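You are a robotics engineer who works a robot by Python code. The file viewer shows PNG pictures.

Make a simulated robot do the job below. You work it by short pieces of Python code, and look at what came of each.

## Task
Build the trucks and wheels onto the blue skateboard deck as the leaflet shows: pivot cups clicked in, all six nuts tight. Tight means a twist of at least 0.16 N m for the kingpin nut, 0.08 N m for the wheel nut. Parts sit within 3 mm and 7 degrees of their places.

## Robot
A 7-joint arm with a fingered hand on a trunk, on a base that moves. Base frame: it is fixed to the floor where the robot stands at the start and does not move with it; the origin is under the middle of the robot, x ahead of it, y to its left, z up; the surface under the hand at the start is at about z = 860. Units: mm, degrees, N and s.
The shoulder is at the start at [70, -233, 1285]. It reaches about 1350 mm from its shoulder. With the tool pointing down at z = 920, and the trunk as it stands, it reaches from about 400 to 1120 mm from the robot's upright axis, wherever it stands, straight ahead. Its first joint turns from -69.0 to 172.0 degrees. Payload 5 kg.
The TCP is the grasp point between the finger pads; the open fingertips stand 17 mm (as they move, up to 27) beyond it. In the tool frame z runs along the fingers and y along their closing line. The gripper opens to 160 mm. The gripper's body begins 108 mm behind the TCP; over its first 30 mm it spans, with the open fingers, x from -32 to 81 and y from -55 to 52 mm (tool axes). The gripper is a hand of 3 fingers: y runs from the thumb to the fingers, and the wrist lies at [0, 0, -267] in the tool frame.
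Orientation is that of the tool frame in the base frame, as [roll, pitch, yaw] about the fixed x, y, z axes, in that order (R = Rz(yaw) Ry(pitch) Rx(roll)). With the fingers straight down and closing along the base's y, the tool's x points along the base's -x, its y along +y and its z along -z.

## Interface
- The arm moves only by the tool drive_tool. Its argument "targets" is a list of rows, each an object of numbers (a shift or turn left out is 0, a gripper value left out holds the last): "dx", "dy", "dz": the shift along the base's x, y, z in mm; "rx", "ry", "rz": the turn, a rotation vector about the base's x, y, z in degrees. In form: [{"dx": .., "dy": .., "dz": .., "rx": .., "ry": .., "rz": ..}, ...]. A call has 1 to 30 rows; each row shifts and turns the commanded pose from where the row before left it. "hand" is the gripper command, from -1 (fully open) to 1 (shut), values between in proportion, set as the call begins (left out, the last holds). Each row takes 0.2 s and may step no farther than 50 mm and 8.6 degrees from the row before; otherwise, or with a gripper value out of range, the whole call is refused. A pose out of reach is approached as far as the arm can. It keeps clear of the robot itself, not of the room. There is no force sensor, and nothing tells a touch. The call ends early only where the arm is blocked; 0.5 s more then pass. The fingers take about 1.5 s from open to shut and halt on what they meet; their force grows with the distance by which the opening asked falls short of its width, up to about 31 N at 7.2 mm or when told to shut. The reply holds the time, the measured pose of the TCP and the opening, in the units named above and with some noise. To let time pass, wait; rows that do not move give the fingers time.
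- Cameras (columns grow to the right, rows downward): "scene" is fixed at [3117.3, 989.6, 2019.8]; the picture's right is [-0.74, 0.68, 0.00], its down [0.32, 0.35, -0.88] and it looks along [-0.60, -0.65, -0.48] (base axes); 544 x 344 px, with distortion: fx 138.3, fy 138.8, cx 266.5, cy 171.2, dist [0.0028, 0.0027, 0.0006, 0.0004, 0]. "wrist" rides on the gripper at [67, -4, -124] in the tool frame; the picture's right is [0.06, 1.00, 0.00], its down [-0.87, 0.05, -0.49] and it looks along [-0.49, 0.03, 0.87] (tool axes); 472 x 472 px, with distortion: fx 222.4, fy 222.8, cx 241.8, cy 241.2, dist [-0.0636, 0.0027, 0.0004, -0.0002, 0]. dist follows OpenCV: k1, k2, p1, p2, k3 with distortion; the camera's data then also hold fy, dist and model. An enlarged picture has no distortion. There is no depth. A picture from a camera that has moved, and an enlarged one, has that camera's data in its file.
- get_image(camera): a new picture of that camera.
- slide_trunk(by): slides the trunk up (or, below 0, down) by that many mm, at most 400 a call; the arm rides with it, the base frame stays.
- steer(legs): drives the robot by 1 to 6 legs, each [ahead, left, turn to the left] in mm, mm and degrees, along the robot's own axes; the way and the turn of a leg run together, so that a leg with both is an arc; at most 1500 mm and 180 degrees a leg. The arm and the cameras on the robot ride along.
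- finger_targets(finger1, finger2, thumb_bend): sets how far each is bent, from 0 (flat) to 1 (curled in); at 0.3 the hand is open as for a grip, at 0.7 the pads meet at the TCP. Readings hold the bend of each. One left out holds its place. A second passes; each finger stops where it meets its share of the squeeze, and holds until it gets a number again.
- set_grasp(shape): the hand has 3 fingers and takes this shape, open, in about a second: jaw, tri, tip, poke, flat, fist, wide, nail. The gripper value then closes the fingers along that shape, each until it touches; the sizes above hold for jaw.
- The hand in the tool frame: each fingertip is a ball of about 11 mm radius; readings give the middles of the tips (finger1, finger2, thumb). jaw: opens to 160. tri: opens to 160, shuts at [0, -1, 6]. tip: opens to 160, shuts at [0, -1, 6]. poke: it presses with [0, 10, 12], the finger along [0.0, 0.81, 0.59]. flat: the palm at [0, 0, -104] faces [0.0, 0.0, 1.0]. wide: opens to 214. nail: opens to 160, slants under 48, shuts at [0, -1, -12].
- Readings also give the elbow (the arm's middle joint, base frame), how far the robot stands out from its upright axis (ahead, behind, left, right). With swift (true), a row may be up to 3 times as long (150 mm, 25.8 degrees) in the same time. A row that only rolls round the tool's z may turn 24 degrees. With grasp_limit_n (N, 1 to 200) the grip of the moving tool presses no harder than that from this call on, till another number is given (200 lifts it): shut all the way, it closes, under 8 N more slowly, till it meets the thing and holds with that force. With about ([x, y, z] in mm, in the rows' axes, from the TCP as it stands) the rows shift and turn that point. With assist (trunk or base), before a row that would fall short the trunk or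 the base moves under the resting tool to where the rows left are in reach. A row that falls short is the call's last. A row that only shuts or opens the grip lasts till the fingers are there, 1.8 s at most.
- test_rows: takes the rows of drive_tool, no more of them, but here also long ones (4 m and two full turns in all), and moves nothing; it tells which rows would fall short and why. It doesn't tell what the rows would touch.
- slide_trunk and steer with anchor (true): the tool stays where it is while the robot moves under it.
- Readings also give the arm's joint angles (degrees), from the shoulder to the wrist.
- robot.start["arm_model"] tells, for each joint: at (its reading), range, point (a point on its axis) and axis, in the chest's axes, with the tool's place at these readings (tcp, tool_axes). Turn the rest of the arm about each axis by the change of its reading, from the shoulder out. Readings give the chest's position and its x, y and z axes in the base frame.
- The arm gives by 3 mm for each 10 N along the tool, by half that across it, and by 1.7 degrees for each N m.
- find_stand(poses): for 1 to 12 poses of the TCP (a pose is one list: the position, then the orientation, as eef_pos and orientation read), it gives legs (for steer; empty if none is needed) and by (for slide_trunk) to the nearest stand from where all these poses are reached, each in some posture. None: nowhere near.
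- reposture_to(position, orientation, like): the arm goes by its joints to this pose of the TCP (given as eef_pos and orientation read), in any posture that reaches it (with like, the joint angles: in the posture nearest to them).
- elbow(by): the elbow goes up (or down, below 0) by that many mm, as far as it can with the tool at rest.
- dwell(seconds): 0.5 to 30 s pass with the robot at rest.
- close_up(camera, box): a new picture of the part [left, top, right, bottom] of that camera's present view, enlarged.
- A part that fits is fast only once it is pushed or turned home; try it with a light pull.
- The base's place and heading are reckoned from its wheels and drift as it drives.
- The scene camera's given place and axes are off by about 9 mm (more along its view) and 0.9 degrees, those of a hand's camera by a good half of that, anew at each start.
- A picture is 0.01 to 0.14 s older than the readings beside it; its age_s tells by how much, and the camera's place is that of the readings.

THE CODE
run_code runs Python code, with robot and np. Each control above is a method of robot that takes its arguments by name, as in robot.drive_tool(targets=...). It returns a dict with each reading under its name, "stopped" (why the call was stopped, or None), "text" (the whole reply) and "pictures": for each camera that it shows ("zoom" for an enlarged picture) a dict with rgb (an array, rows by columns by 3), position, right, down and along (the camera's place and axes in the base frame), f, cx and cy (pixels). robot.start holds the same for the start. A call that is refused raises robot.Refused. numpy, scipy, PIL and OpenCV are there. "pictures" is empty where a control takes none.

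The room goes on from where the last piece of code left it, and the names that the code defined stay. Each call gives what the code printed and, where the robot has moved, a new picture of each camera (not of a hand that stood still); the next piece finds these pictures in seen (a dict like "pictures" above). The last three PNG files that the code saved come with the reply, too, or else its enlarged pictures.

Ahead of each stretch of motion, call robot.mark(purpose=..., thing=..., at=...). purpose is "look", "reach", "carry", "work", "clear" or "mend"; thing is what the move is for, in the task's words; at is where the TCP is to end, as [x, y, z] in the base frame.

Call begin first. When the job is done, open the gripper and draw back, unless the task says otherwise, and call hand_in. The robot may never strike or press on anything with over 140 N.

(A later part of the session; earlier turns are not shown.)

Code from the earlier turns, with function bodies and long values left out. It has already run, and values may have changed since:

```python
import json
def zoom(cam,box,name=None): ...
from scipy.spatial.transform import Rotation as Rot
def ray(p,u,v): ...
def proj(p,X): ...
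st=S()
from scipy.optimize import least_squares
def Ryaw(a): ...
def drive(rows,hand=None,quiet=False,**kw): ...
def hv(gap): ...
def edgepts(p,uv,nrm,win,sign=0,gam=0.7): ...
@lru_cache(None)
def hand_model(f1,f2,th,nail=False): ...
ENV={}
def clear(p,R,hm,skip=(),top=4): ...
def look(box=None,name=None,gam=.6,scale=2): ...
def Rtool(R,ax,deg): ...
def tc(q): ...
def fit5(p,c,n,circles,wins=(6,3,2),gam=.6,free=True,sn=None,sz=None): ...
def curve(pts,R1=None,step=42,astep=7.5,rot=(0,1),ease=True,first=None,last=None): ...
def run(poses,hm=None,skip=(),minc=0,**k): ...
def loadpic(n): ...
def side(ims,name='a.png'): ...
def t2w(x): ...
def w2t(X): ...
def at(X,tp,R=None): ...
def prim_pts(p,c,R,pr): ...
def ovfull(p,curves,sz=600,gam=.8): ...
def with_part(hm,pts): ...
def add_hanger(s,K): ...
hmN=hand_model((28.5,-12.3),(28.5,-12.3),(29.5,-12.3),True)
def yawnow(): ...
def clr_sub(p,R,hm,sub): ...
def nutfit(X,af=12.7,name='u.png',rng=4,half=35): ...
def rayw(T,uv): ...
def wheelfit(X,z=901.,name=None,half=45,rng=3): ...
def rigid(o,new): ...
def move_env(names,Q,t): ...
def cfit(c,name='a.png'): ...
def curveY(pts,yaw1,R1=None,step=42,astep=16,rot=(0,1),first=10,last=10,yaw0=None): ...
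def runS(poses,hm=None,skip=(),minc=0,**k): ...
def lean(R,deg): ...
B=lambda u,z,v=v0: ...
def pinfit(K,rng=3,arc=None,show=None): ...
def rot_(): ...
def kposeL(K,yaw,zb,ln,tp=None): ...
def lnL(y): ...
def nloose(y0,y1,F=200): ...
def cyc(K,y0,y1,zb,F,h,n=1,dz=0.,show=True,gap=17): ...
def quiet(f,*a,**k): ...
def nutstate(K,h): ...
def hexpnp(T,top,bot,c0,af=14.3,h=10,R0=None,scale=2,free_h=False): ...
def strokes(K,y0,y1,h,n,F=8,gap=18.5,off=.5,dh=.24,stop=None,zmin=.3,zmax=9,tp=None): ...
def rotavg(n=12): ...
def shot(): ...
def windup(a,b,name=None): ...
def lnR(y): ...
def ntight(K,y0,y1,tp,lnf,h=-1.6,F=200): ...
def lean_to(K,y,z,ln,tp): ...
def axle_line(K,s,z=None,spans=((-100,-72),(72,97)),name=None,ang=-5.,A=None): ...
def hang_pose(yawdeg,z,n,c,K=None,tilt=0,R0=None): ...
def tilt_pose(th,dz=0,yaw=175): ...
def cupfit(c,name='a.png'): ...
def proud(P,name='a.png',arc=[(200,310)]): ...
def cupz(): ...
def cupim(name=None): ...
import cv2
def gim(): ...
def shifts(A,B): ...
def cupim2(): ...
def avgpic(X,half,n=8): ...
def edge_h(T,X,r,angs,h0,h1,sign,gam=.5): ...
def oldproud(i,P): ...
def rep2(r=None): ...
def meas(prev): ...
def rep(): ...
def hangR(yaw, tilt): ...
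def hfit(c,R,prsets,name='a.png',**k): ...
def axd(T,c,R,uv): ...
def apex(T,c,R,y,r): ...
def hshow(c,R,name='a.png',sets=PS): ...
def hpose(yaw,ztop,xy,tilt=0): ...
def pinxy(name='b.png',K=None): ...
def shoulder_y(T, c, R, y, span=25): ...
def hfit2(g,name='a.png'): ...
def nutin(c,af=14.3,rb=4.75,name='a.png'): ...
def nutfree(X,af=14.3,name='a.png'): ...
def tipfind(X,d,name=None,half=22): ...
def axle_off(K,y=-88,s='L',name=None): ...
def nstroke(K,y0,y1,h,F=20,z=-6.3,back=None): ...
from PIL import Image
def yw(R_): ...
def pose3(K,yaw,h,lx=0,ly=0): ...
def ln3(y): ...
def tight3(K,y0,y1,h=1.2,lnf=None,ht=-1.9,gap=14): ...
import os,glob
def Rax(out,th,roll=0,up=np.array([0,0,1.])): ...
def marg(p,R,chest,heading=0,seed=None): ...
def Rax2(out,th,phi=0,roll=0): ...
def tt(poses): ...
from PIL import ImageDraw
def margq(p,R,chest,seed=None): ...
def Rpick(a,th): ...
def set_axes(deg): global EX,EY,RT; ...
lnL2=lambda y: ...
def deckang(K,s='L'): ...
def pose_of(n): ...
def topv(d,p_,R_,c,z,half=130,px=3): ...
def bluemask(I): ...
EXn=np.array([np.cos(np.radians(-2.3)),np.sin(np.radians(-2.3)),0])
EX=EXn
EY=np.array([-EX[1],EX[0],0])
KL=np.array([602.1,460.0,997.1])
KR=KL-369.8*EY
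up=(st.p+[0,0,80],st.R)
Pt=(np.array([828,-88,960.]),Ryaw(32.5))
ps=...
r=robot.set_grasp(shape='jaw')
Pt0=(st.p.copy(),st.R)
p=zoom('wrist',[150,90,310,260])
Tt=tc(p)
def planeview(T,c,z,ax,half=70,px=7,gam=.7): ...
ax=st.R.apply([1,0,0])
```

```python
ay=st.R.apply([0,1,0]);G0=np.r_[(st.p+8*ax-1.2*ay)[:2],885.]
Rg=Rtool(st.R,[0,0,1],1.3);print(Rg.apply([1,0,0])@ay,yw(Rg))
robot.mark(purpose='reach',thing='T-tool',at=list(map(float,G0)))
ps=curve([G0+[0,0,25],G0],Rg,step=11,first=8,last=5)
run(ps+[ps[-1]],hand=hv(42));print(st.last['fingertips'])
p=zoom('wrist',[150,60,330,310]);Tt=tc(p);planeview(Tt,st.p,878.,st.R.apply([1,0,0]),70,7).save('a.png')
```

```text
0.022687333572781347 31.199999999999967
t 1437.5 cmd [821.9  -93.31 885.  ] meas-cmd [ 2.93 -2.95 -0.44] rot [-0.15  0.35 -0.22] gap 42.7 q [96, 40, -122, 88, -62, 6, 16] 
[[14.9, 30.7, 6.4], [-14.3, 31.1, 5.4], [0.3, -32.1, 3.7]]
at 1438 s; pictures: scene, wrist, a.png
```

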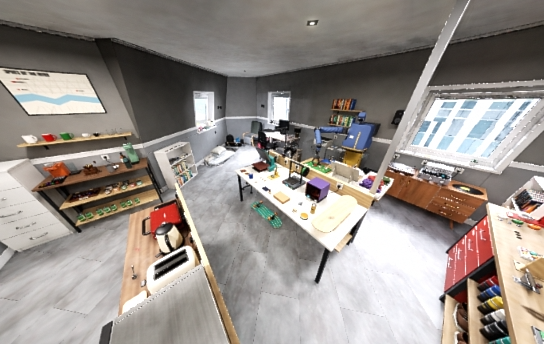

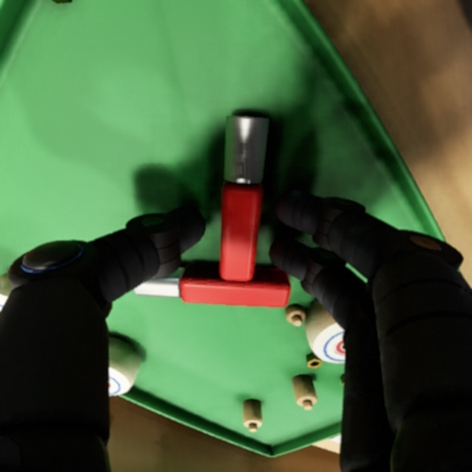

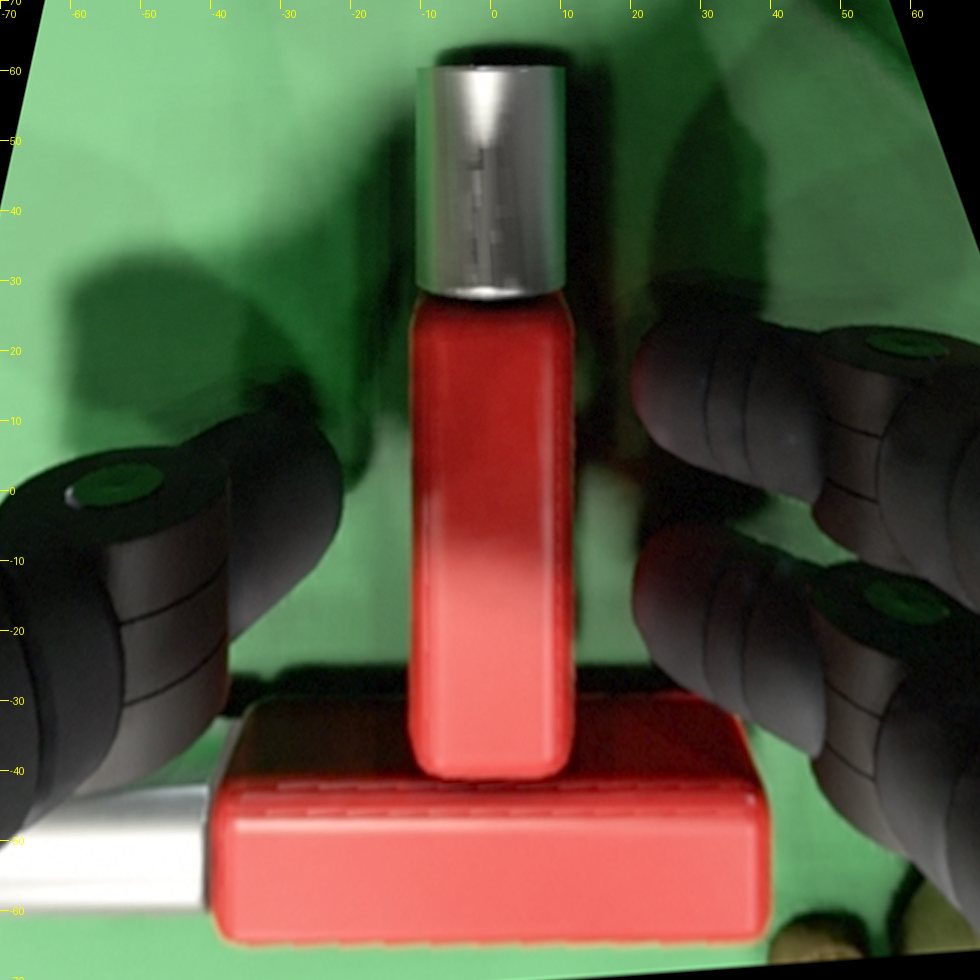

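```python
def cylfit(T,a,b,r,wins=(6,3,2),gam=.6):
    """silhouette planes of a cylinder (tool frame); returns the angle subtended and the middle plane's normal"""
    a=np.array(a,float);b=np.array(b,float);o=np.array(T['position']);N=[];cur=[]
    for s in(-1,1):
        uv,nr,_=prim_pts(T,np.zeros(3),Rot.identity(),('y',a,b,r,[s],0));uv=np.linspace(uv[0],uv[-1],40);nr=np.tile(nr[0],(40,1))
        for w in wins:
            E,ok=edgepts(T,uv,nr,w,0,gam);t=np.linspace(-1,1,40);d=((E-uv)*nr).sum(1);f=least_squares(lambda v:(v[0]+v[1]*t-d)[ok],[np.median(d[ok]),0],loss='cauchy',f_scale=.3).x;uv=uv+nr*(f[0]+f[1]*t)[:,None]
        d0,d1=ray(T,*uv[0])[1],ray(T,*uv[-1])[1];N.append((d0,d1,ray(T,*uv[20])[1]));cur.append(uv)
    return N,cur
def cylpose(T,a,b,r,**k):
    N,cur=cylfit(T,a,b,r,**k);o=np.array(T['position']);a=np.array(a,float);b=np.array(b,float);t=(b-a)/np.linalg.norm(b-a);m=(a+b)/2;ns=[]
    for d0,d1,dm in N:
        n=np.cross(d0,d1);n/=np.linalg.norm(n);ns.append(n*np.sign(n@(m-o)))
    out=[np.linalg.solve(np.array([ns[0],ns[1],t]),[ns[0]@o+r,ns[1]@o+r,t@X]) for X in(a,m,b)]
    return out,cur
ns=sorted([int(os.path.basename(f).split('_')[0]) for f in glob.glob('pics/*_zoom.json')]);Th=tc(loadpic('%d_zoom'%ns[-2]))
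p=zoom('wrist',[205,100,290,200]);T2=tc(p)
for OD in(21.,21.3,21.6):
    o1,c1=cylpose(Th,[41,-.5,72],[66,.2,72],OD/2);o2,c2=cylpose(T2,[33,0,7],[58,0,7],OD/2);print(OD,Pt0[1].apply(o1[1])+Pt0[0],t2w(o2[1]),np.round(o2,2).tolist())
side([ovfull(Th,c1),ovfull(T2,c2)])
```

```text
21.0 [ 783.02 -116.97  878.62] [ 782.95 -116.84  879.13] [[33.0, 0.05, 5.82], [45.5, 0.05, 5.87], [58.0, 0.04, 5.91]]
21.3 [ 783.   -116.95  875.94] [ 782.94 -116.81  877.39] [[33.0, 0.09, 7.57], [45.5, 0.08, 7.61], [58.0, 0.08, 7.65]]
21.6 [ 782.99 -116.92  873.26] [ 782.92 -116.78  875.65] [[33.0, 0.13, 9.31], [45.5, 0.12, 9.35], [58.0, 0.11, 9.39]]
at 1438 s; pictures: a.png
```

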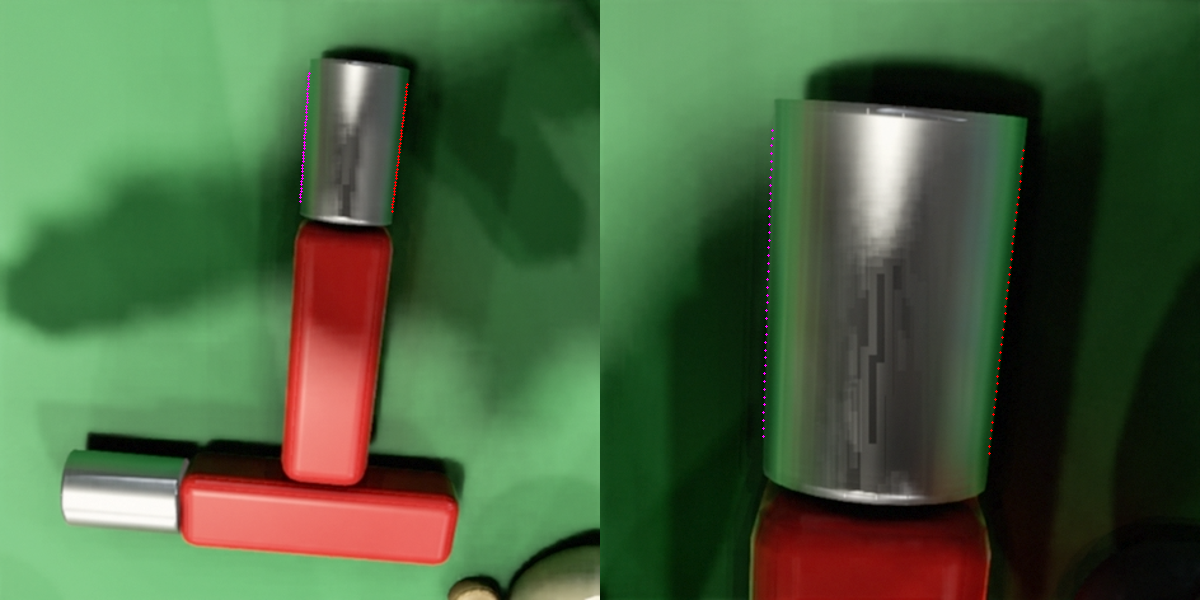

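```python
TOOLHOME=(st.p.copy(),st.R)
drive([dict(dz=0)],hand=1,grasp_limit_n=200,quiet=True);print(st.last['fingertips'],st.last['clock'])
robot.mark(purpose='carry',thing='T-tool',at=list(map(float,KR+[0,0,70])))
drive([dict(dz=6),dict(dz=14)],quiet=True);look();print(st.last['fingertips'],st.m-st.p)
p=zoom('wrist',[205,100,290,200]);T2=tc(p);o2,c2=cylpose(T2,[33,0,7],[58,0,7],21.2/2);print(np.round(o2,2).tolist())
p=zoom('wrist',[120,60,330,320]);side([ovfull(T2,c2),ovfull(tc(p),[])])
```

```text
[[15.1, 18.4, 5.8], [-14.7, 19.2, 5.6], [0.1, -20.0, 5.1]] 1439.0
[[15.1, 18.4, 5.8], [-14.7, 19.2, 5.6], [-0.1, -19.7, 4.1]] [ 4.2  -1.81  0.47]
[[33.0, -0.18, 6.61], [45.5, -0.27, 6.77], [58.0, -0.36, 6.92]]
at 1440 s; pictures: scene, wrist, a.png
```

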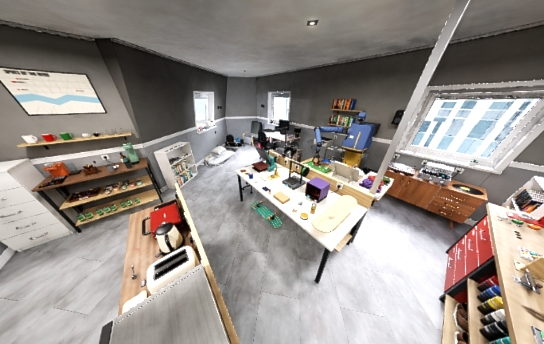

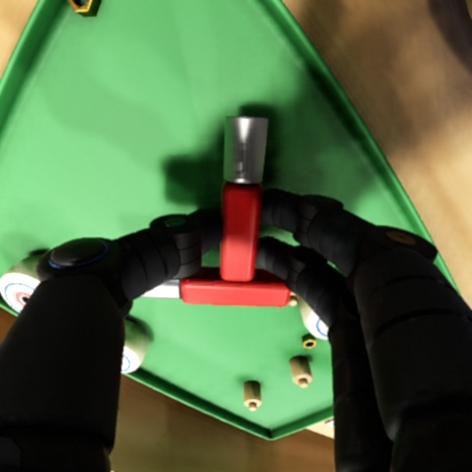

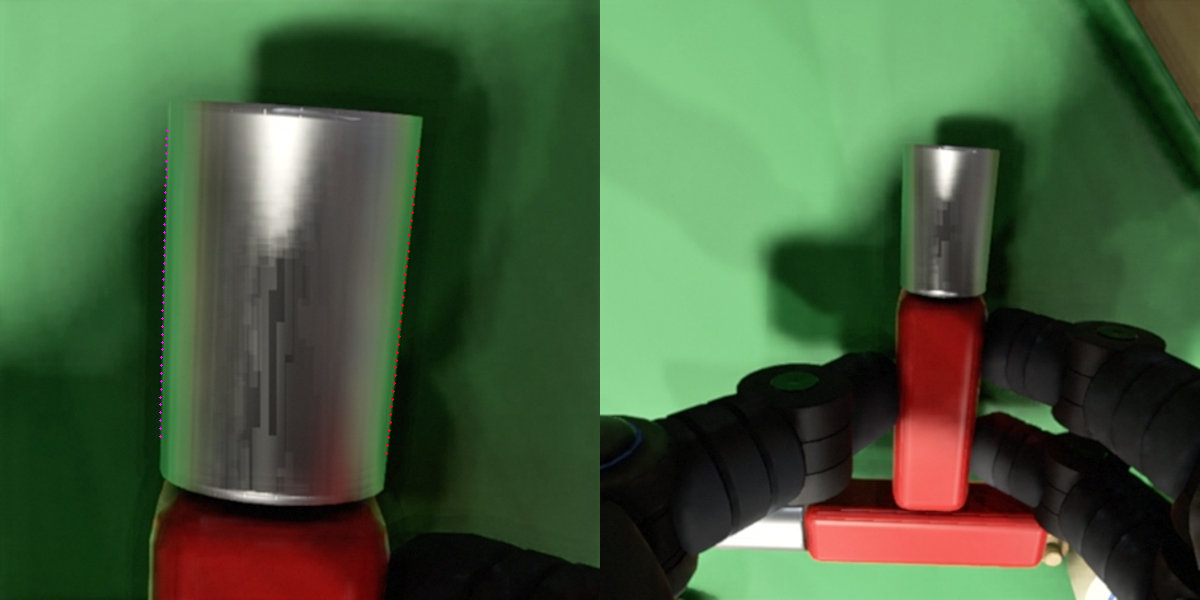

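```python
tpS=np.array([60.3,-.38,7.])
hmT=with_part(hand_model((19,6),(19,6),(20,5)),[(x,0,7,11) for x in range(-30,51,10)]+[(-43.5,y,7,12) for y in range(-62,30,10)])
def tpose(K,a,h): R_=Rpick(a,90);return (at(K+[0,0,h],tpS,R_),R_)
Q_=np.eye(2);move_env([n for n in ENV if n.endswith('R') and n[:-1] in('king','piv','boss','plate','stack','hbody','hmid','haxle','hring')],Q_,KR[:2]-ENV['kingR'][1]);add_hanger('R',KR)
P1=tpose(KR,126.5,15);print(P1[0],clear(*tpose(KR,126.5,-9),hmT,['kingR','stackR'],4),clear(*tpose(KR,100,-9),hmT,['kingR','stackR'],4))
ps=curve([st.p+[-8,5,60],[740,-20,1070],[640,55,1100],P1[0]+[0,0,8],P1[0]],P1[1],step=45,astep=8.2,rot=(.06,.88),first=12,last=6)
run(ps+[ps[-1]],hmT,['toolstem','toolbar'],minc=5)
p=zoom('wrist',[130,0,370,260]);T2=tc(p);ovfull(T2,[proj(T2,w2t(KR))],900,.7).save('a.png')
```

```text
[ 591.12   84.64 1072.6 ] [(12.2, 'hbodyR', 'part'), (14.2, 'hmidR', 'part'), (14.3, 'hringR', 'part'), (18.2, 'haxleR', 'part')] [(12.3, 'hbodyR', 'part'), (14.3, 'hmidR', 'part'), (14.3, 'hringR', 'part'), (18.3, 'haxleR', 'part')]
clear [(14.1, 'kingR', 'part', 18), (23.2, 'hbodyR', 'part', 18), (23.3, 'floor', 'part', 0)] 20
t 1444.4 cmd [ 591.12   84.64 1072.6 ] meas-cmd [ 1.97 -1.4   1.37] rot [0.04 0.23 0.19] gap 18.3 q [83, 53, -114, 96, -26, 81, -54]
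at 1444 s; pictures: scene, wrist, a.png
```

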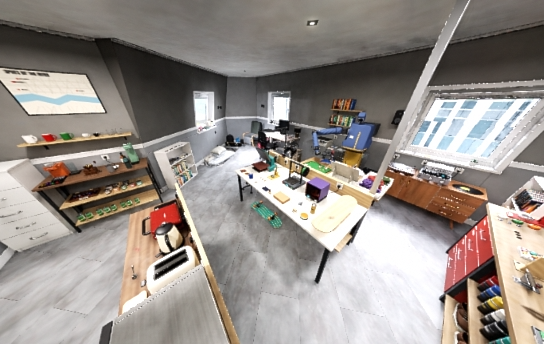

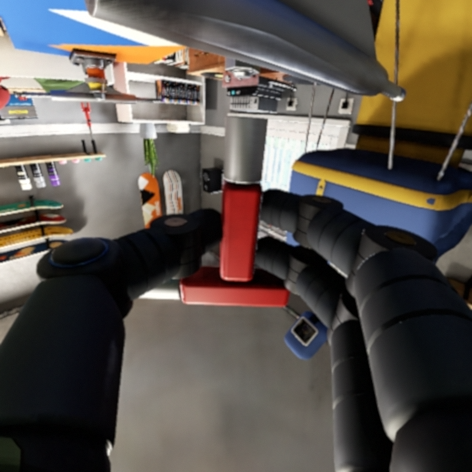

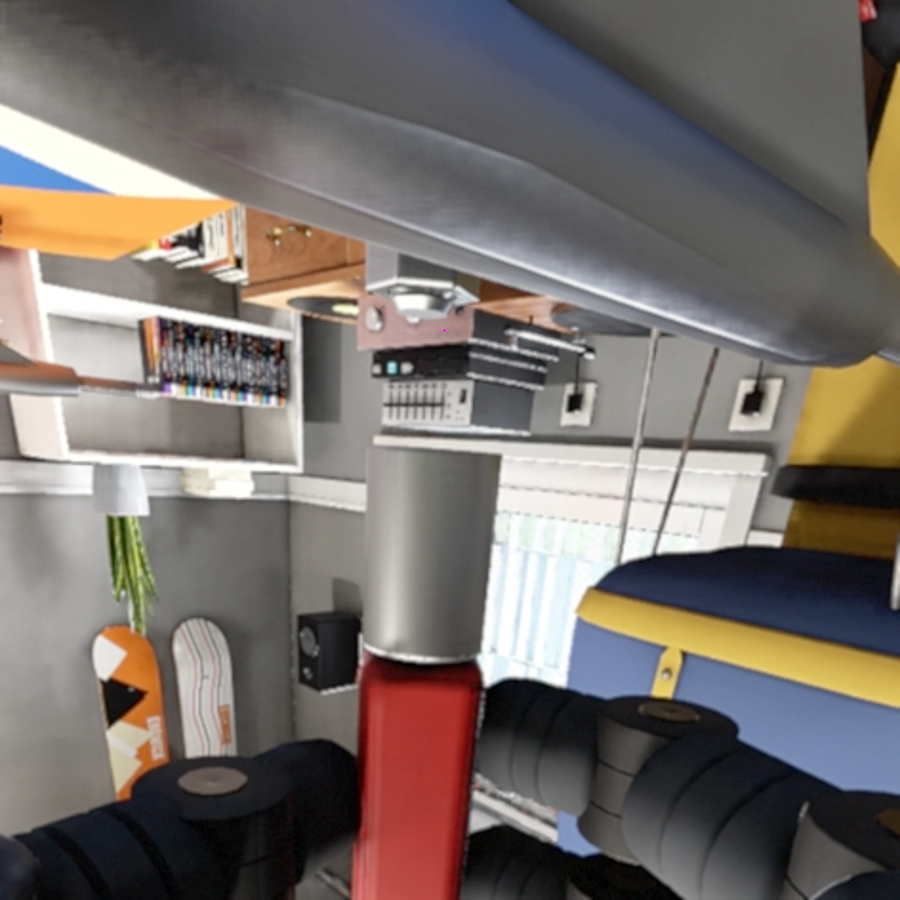

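```python
p=zoom('wrist',[203,50,283,130]);T2=tc(p);I=(255*(p['rgb']/255.)**.7).astype(np.uint8);Image.fromarray(I).resize((1180,1180),Image.BICUBIC).save('a.png')
S0=robot.get_image(camera='scene')['pictures']['scene'];uv=proj(S0,KR);print(uv)
def scz2(box,n=6):
    ps=[robot.close_up(camera='scene',box=box)['pictures']['zoom'] for _ in range(n)];p=dict(ps[0]);p['rgb']=np.mean([x['rgb'] for x in ps],0);return p
S=scz2([uv[0]-12,uv[1]-10,uv[0]+12,uv[1]+6]);print(S['rgb'].shape,S['f']);Image.fromarray((255*(S['rgb']/255.)**.8).astype(np.uint8)).resize((1088,int(1088*S['rgb'].shape[0]/S['rgb'].shape[1])),Image.BICUBIC).save('b.png')
```

```text
[333.74 158.71]
(346, 544, 3) 2230.7
at 1444 s; pictures: a.png, b.png
```

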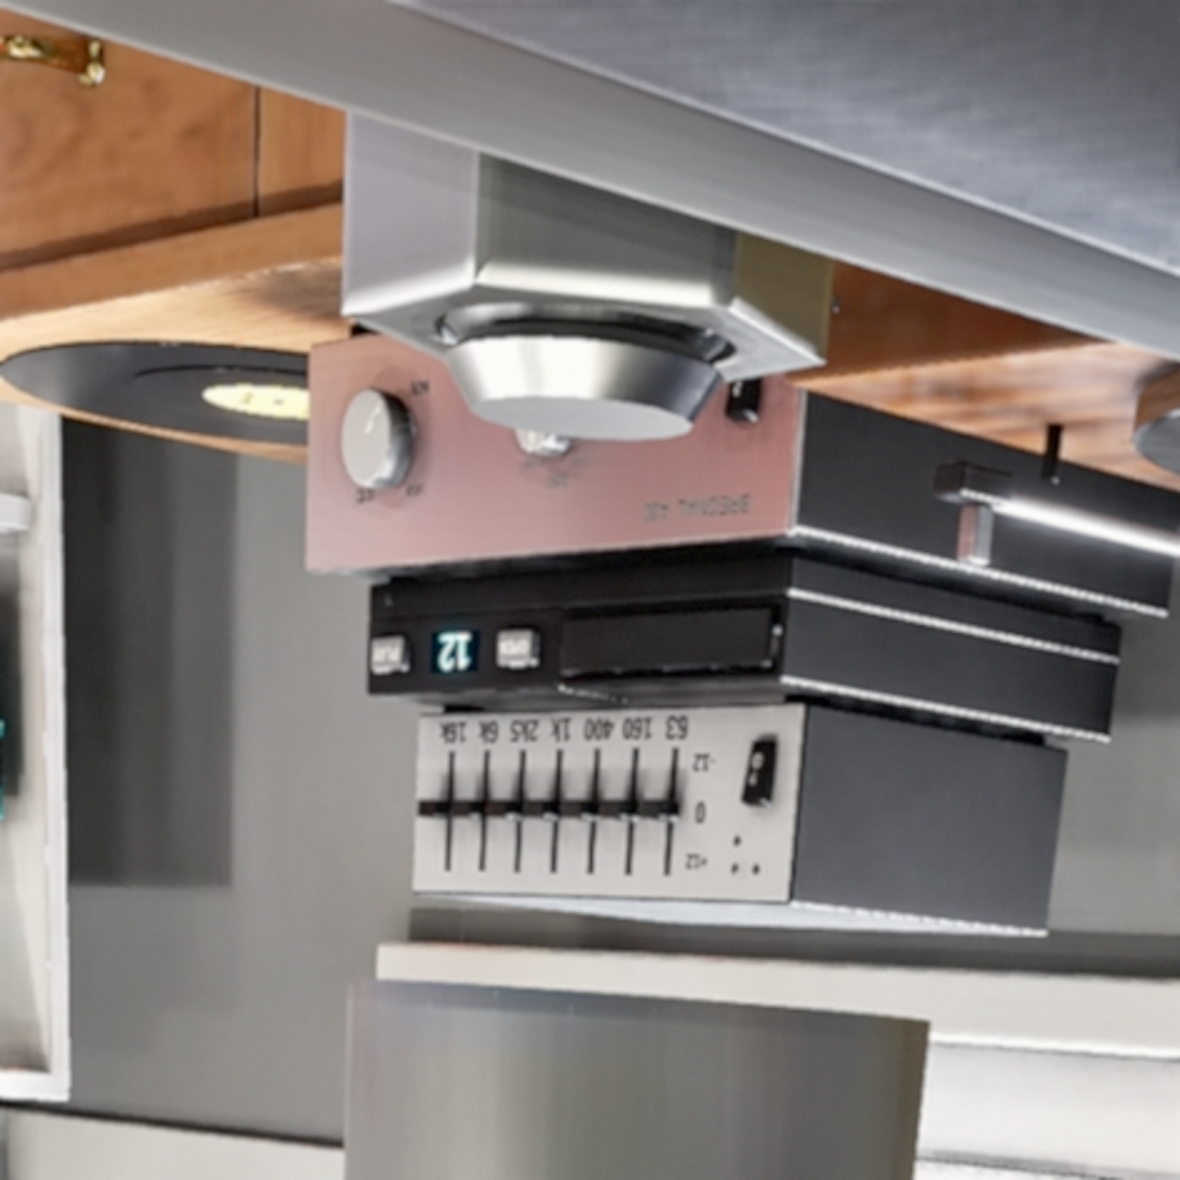

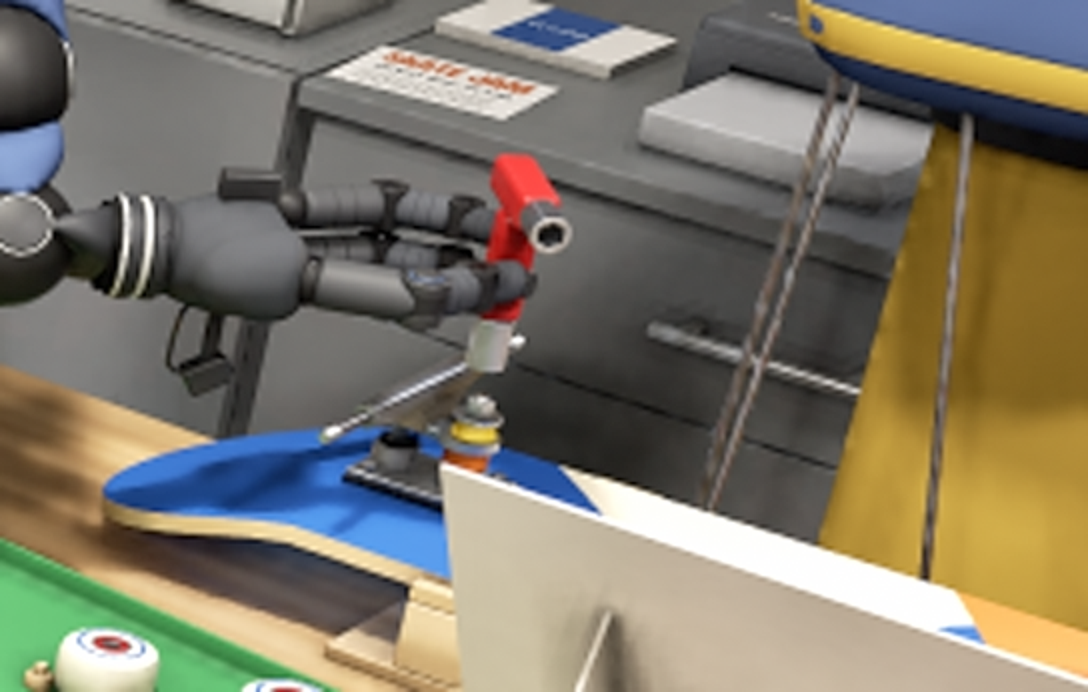

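```python
def px2(T,uv,sz): return (np.array(uv,float)+.5)*T['rgb'].shape[1]/sz-.5
def nutside(T,pts,sz,X0,af=14.3):
    """pts: picture points on the four visible upright edges (left to right); solves tool y, z and the hex angle"""
    D=[ray(T,*px2(T,u,sz))[1] for u in pts];o=np.array(T['position']);Rc=af/np.sqrt(3)
    def f(v):
        r=[]
        for k,d in enumerate(D):
            an=np.radians(v[2]+60*k);c=np.array([v[0]-Rc*np.cos(an),v[1]-Rc*np.sin(an)]);r.append(c[0]-(o[1]+d[1]*(c[1]-o[2])/d[2]))
        return r
    s=least_squares(f,[X0[1],X0[2],0]);return s.x,s.fun
print(nutside(T2,[(345,250),(477,230),(735,265),(830,310)],1180,w2t(KR)))
g=fit5(T2,np.array([78.,-4,7]),np.array([-1.,0,0]),[(3.8,0,None,0)],wins=(14,8,4,2),free=False,sz=3);print(g['c'],g['res'])
p=zoom('wrist',[205,100,290,200]);T3=tc(p);o2,c2=cylpose(T3,[33,0,7],[58,0,7],21.2/2);print(np.round(o2,2).tolist())
p=zoom('wrist',[222,100,272,130]);ps_=[zoom('wrist',[222,100,272,130])['rgb'] for _ in range(6)];I=np.mean(ps_,0);
Image.fromarray((255*(I/255.)**.9).astype(np.uint8)[170:300]).resize((1416,780),Image.BICUBIC).save('b.png')
side([ovfull(T2,g['curves']),ovfull(T3,c2)])
```

```text
(array([-3.76, 10.7 ,  4.39]), array([-0.,  0., -0.,  0.]))
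[ 73.49  -3.28 -23.37] 1.2699478852348747
[[33.0, 0.0, 10.58], [45.5, -0.23, 9.15], [58.0, -0.47, 7.72]]
at 1444 s; pictures: b.png, a.png
```

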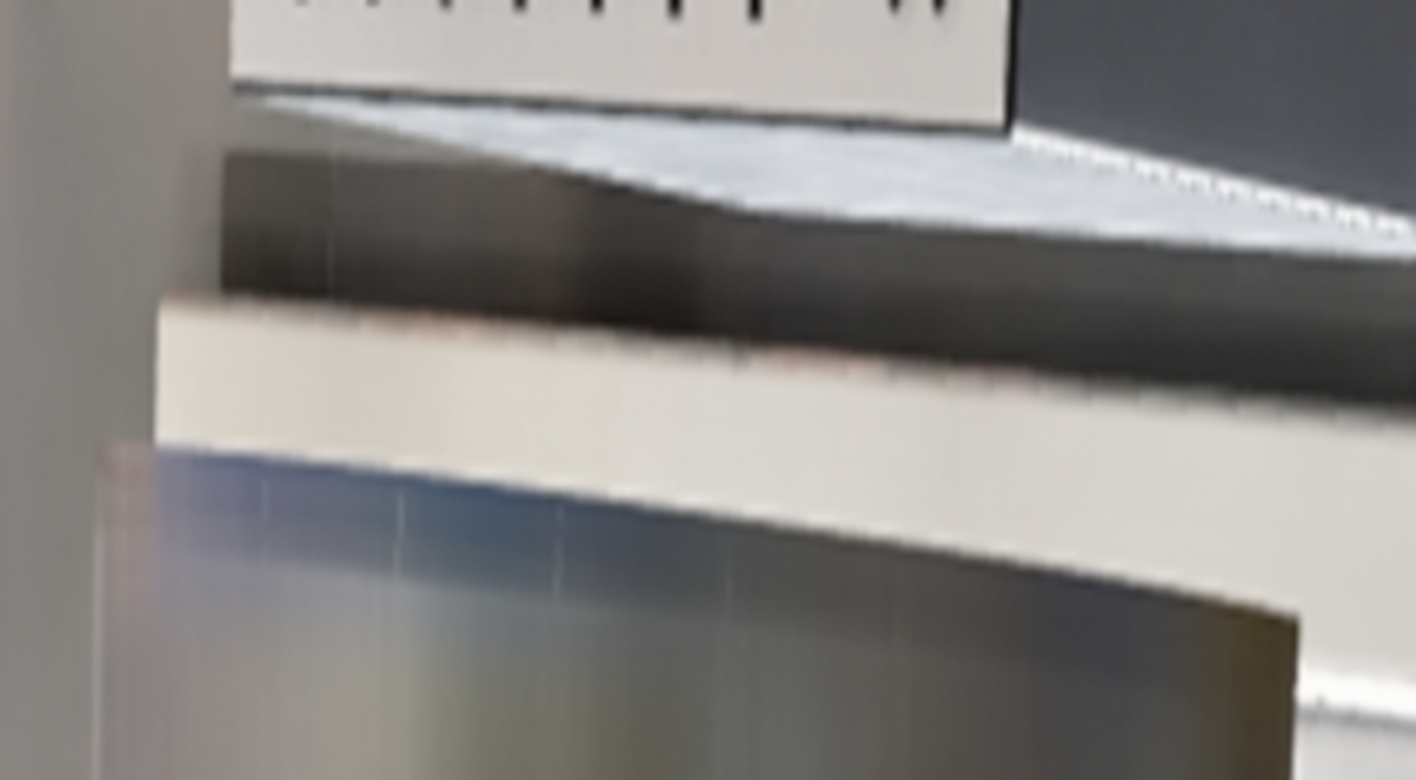

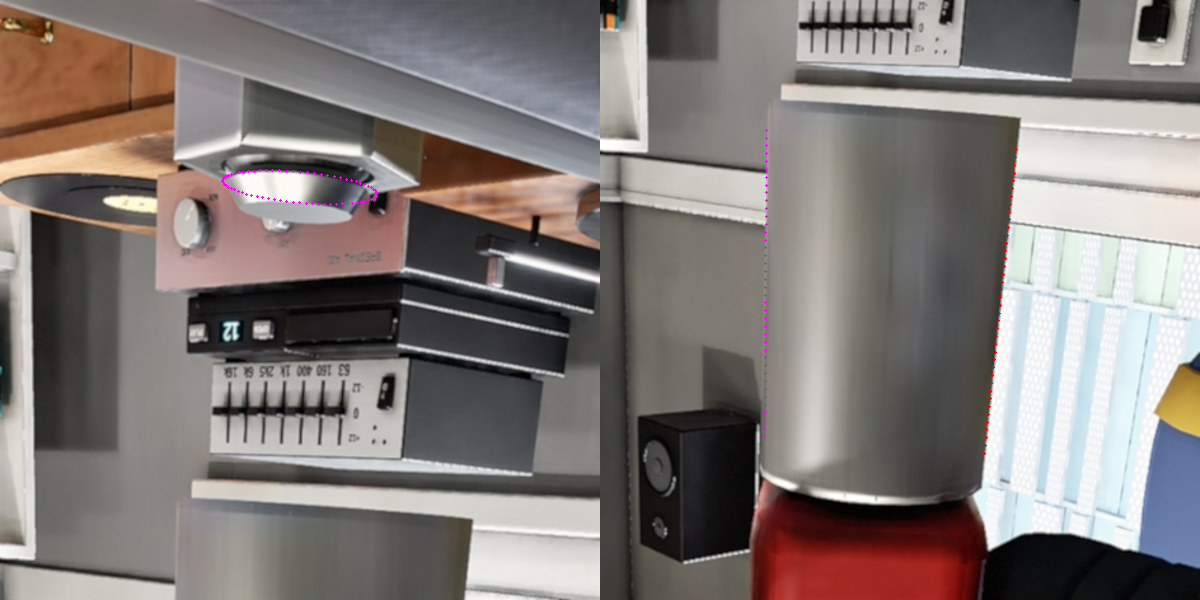

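```python
Mo=TOOLHOME[1].apply(tpS)+TOOLHOME[0];No=TOOLHOME[1].apply([1,0,0]);cand=[]
for f in glob.glob('pics/*_zoom.json')+glob.glob('pics/*_wrist.json'):
    d=json.load(open(f));d={k:(np.array(v) if isinstance(v,list) else v) for k,v in d.items()};v=d['position']-Mo;L=np.linalg.norm(v);c_=v@No/L
    if c_>.2 and (Mo-d['position'])@d['along']>30:
        uv=proj(d,Mo)
        if 15<uv[0]<457 and 15<uv[1]<457: cand.append((d['f']/L*np.sqrt(c_),round(c_,2),f[5:-5],uv))
cand.sort(key=lambda x:-x[0]);pick=[]
for c_ in cand:
    n=int(c_[2].split('_')[0])
    if all(abs(n-int(m[2].split('_')[0]))>8 for m in pick): pick.append(c_)
    if len(pick)==8: break
W=Image.new('RGB',(1600,800))
for i,c_ in enumerate(pick):
    d=loadpic(c_[2]);h=max(14,d['f']/np.linalg.norm(d['position']-Mo)*40);u,v=c_[3];print(c_[:3],round(h));W.paste(Image.fromarray((255*(d['rgb']/255.)**.6).astype(np.uint8)).crop((u-h,v-h,u+h,v+h)).resize((400,400),Image.BICUBIC),(400*(i%4),400*(i//4)))
W.save('a.png')
d=loadpic('168_zoom');Image.fromarray((255*(d['rgb']/255.)**.6).astype(np.uint8)).resize((944,944),Image.BICUBIC).save('b.png');print(d['position'],d['along'])
```

```text
(np.float64(1.0468595033866486), np.float64(0.52), '1451_wrist') 58
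(np.float64(1.0390136283567264), np.float64(0.58), '1460_wrist') 54
(np.float64(0.9707855915951485), np.float64(0.52), '536_wrist') 54
(np.float64(0.9059748058642321), np.float64(0.23), '672_wrist') 76
(np.float64(0.9014381585859482), np.float64(0.24), '004_zoom') 73
(np.float64(0.8551781748636383), np.float64(0.99), '1527_wrist') 34
(np.float64(0.8354202785294971), np.float64(0.77), '1546_wrist') 38
(np.float64(0.831353198696124), np.float64(0.77), '1555_wrist') 38
[ 854.  -274.8 1059.7] [ 0.18  0.46 -0.87]
at 1444 s; pictures: a.png, b.png
```

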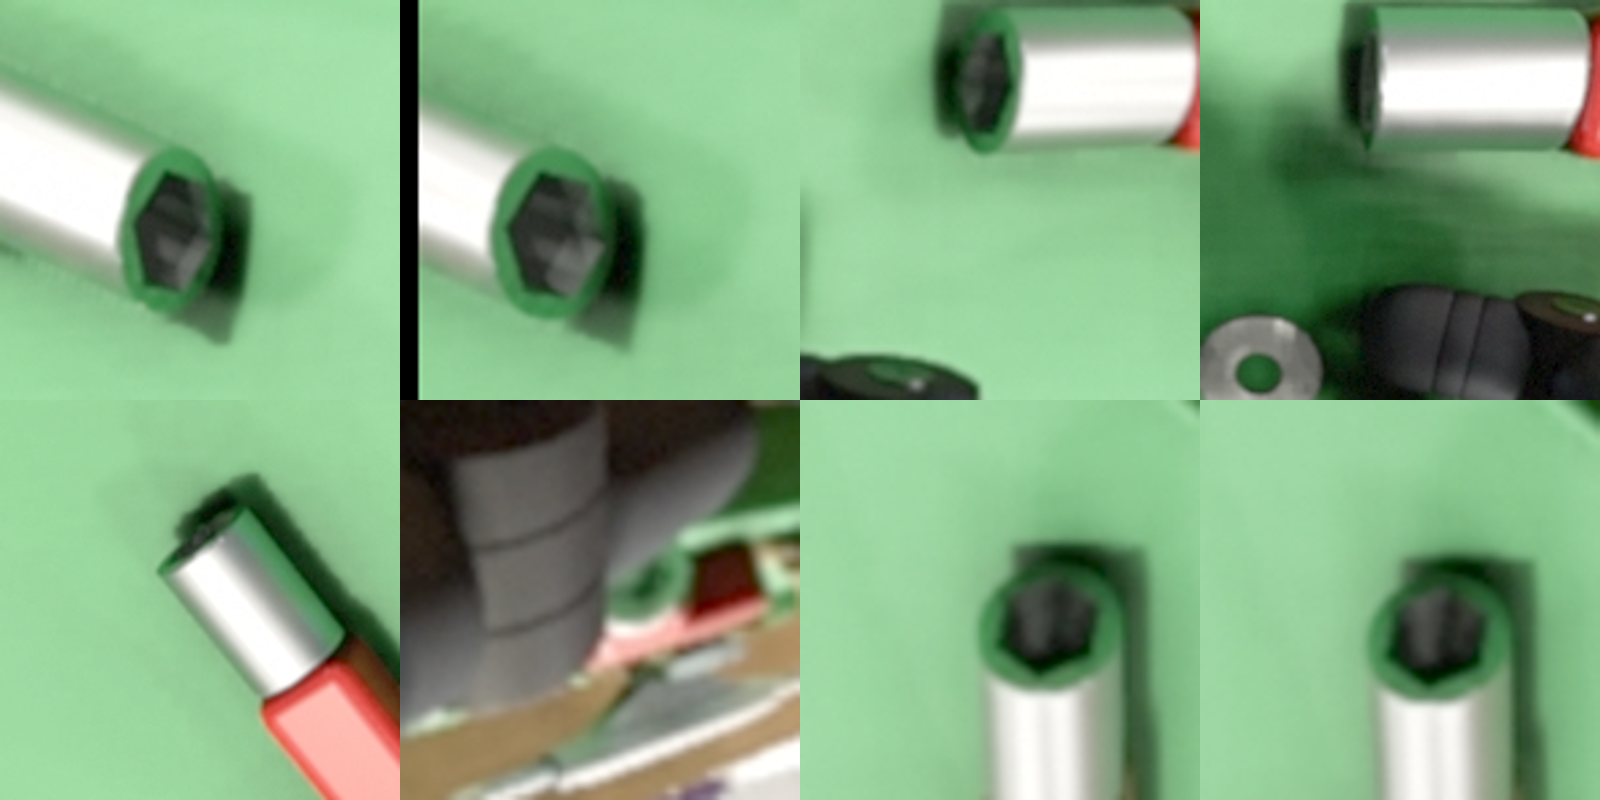

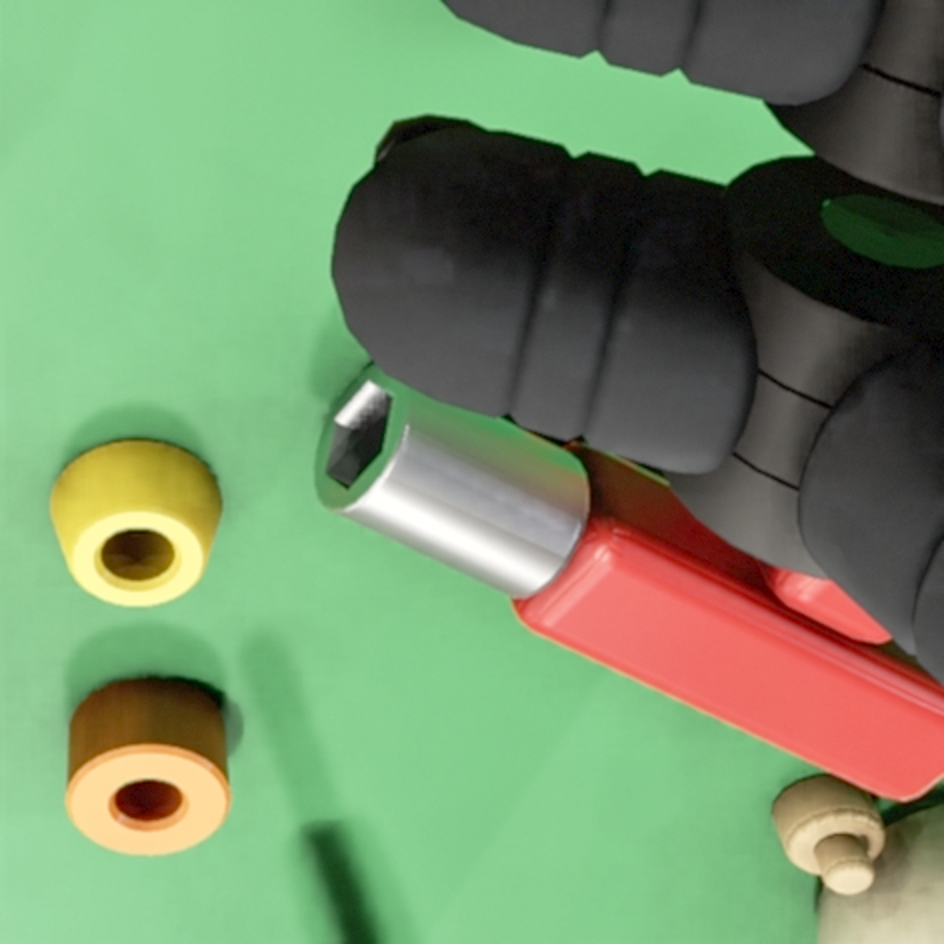

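```python
def ondepth(T,uv,sz,z): o,d=ray(T,*px2(T,uv,sz));return o+d*(z-o[2])/d[2]
Kt=ondepth(T2,(580,418),1180,9.);print(Kt);Kt[1]=-3.7;KR=t2w(Kt);print(KR);KRa=(st.p.copy(),st.R,Kt.copy())
ps=[tpose(KR,a,17.) for a in np.linspace(126.5,92.1,6)[1:]]
run(ps+[ps[-1]],hmT,['toolstem','toolbar'],minc=5)
p=zoom('wrist',[203,50,283,130]);T2=tc(p);I=(255*(p['rgb']/255.)**.7).astype(np.uint8);Image.fromarray(I).resize((1180,1180),Image.BICUBIC).save('a.png')
uv=proj(S0,KR);S=scz2([uv[0]-5,uv[1]-7.5,uv[0]+5,uv[1]+3]);print(S['rgb'].shape,S['f']);Image.fromarray((255*(S['rgb']/255.)**.8).astype(np.uint8)).resize((1088,int(1088*S['rgb'].shape[0]/S['rgb'].shape[1])),Image.BICUBIC).save('b.png')
```

```text
[77.29 -3.8   9.  ]
[588.74  94.08 995.31]
clear [(14.1, 'kingR', 'part', 0), (24.1, 'hbodyR', 'part', 0), (26.1, 'hmidR', 'part', 0)] 6
t 1446.0 cmd [ 588.62   87.07 1072.61] meas-cmd [ 3.48 -0.98  0.59] rot [-0.29  0.16  0.2 ] gap 18.3 q [60, 71, -92, 113, -2, 49, -34] 
(346, 544, 3) 2230.7
at 1446 s; pictures: scene, wrist, a.png, b.png
```

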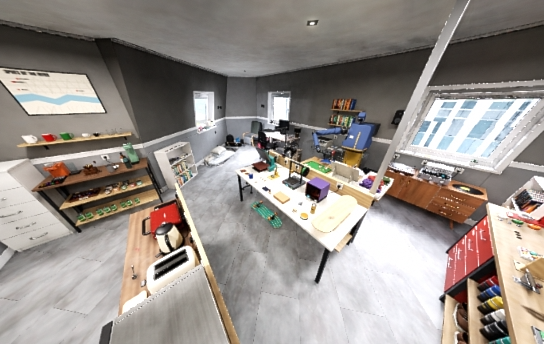

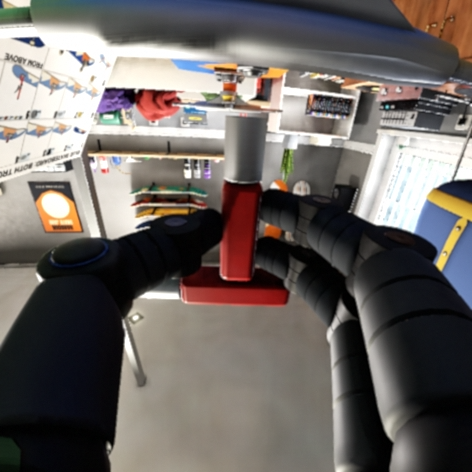

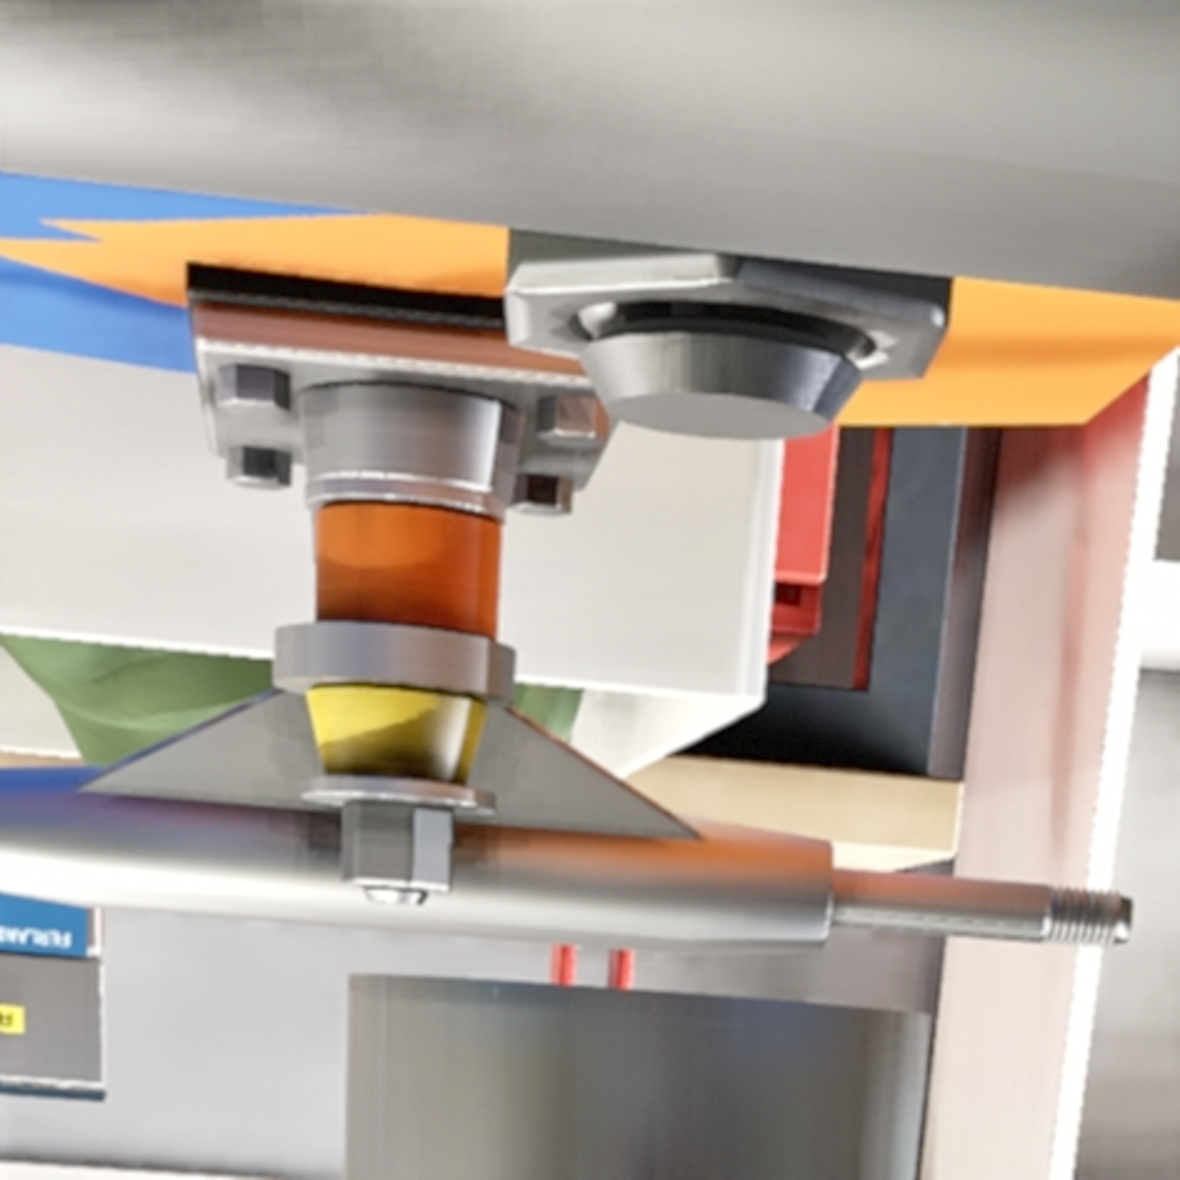

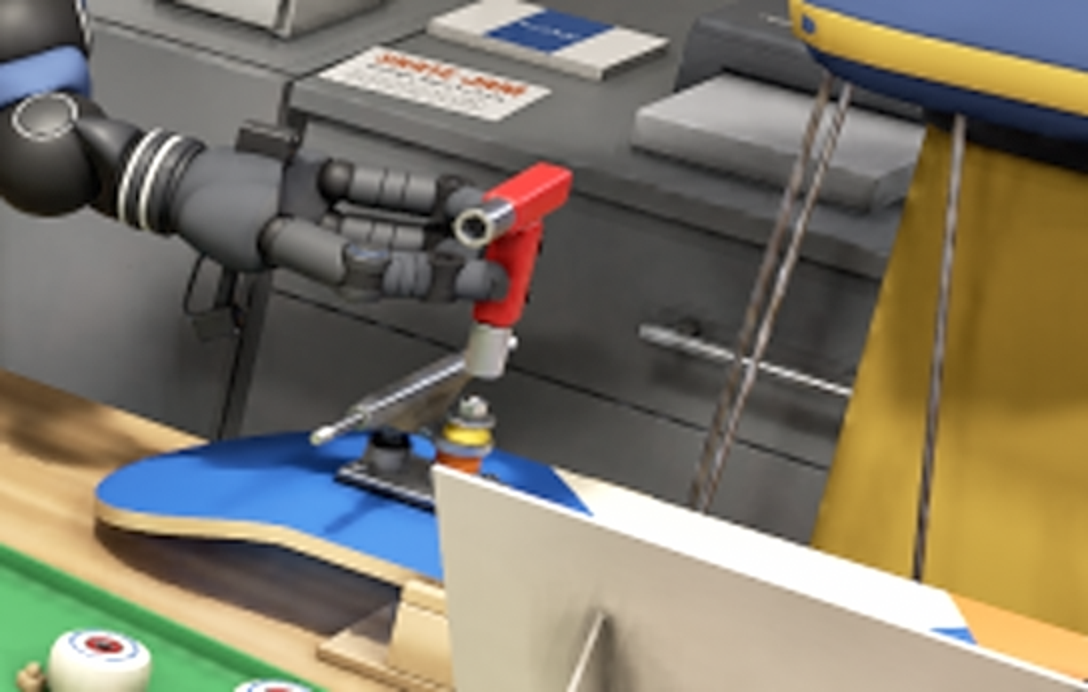

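```python
def nutside3(T,pts,sz,z,af=14.3):
    """corner facing the camera: left edge, middle edge, right edge; tool y and turn at the given depth"""
    D=[ray(T,*px2(T,u,sz))[1] for u in pts];o=np.array(T['position'])
    def f(v):
        r=[]
        for k,d in enumerate(D):
            an=np.radians(v[1]+30+60*k);c=np.array([v[0]-v[2]*np.cos(an),z-v[2]*np.sin(an)]);r.append(c[0]-(o[1]+d[1]*(c[1]-o[2])/d[2]))
        return r
    return least_squares(f,[0,0,8.2]).x
print(nutside3(T2,[(508,245),(732,268),(950,295)],1180,5.),ondepth(T2,(722,415),1180,5.))
def sceneview(K,half=32,px=16,n=10,dz=12):
    uv=proj(S0,K);S=scz2([uv[0]-12,uv[1]-9,uv[0]+12,uv[1]+7],n);v=np.array(S['position'])-K;v[2]=0;v/=np.linalg.norm(v);rt=np.cross([0,0,1.],v)
    K0=K+sceneoff[0]*rt+[0,0,sceneoff[1]];g=np.arange(-half,half,1/px);U,V=np.meshgrid(g,g);P=K0+U.reshape(-1,1)*rt-(V.reshape(-1,1)-dz)*np.array([0,0,1.])
    uv=proj(S,P).astype(np.float32).reshape(len(g),len(g),2);I=cv2.remap(S['rgb'].astype(np.float32),uv[...,0],uv[...,1],cv2.INTER_CUBIC).clip(0,255)
    return Image.fromarray((255*(I/255.)**.8).astype(np.uint8)),rt
sceneoff=[0,0];im,rt=sceneview(KR,70,8);print(rt);im.save('a.png')
```

```text
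[ 0.71 -0.59  8.  ] [77.11  0.89  5.  ]
[-0.33  0.94  0.  ]
at 1446 s; pictures: a.png
```

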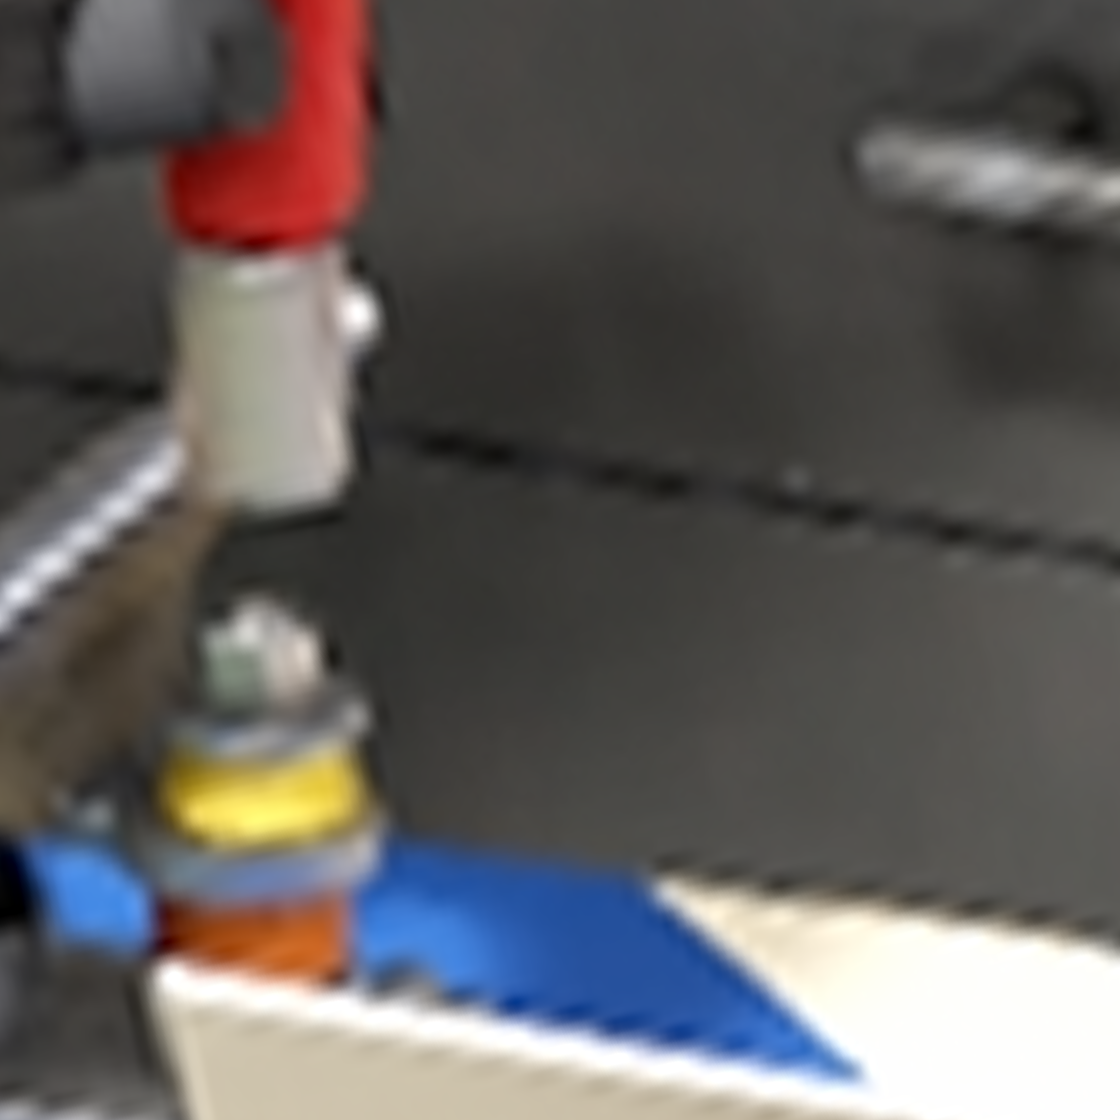

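```python
KR=t2w(np.array([77.1,.75,6.8]));print(KR)
robot.mark(purpose='work',thing='kingpin nut',at=list(map(float,tpose(KR,92,-9)[0])))
ps=[tpose(KR,91.8,h) for h in(12,5,1,-1.5,-3,-4.6,-4.6)]
run(ps);a0=shot()
sceneoff=[-37,-8];im,rt=sceneview(KR,40,14);side([im.resize((700,700)),ovfull(a0['T'],[],700)])
```

```text
[587.62  93.84 995.51]
t 1447.4 cmd [ 587.46   86.83 1051.21] meas-cmd [ 3.73 -1.62  1.07] rot [-0.21  0.25  0.45] gap 18.3 q [58, 70, -93, 112, -1, 50, -35]
at 1447 s; pictures: scene, wrist, a.png
```

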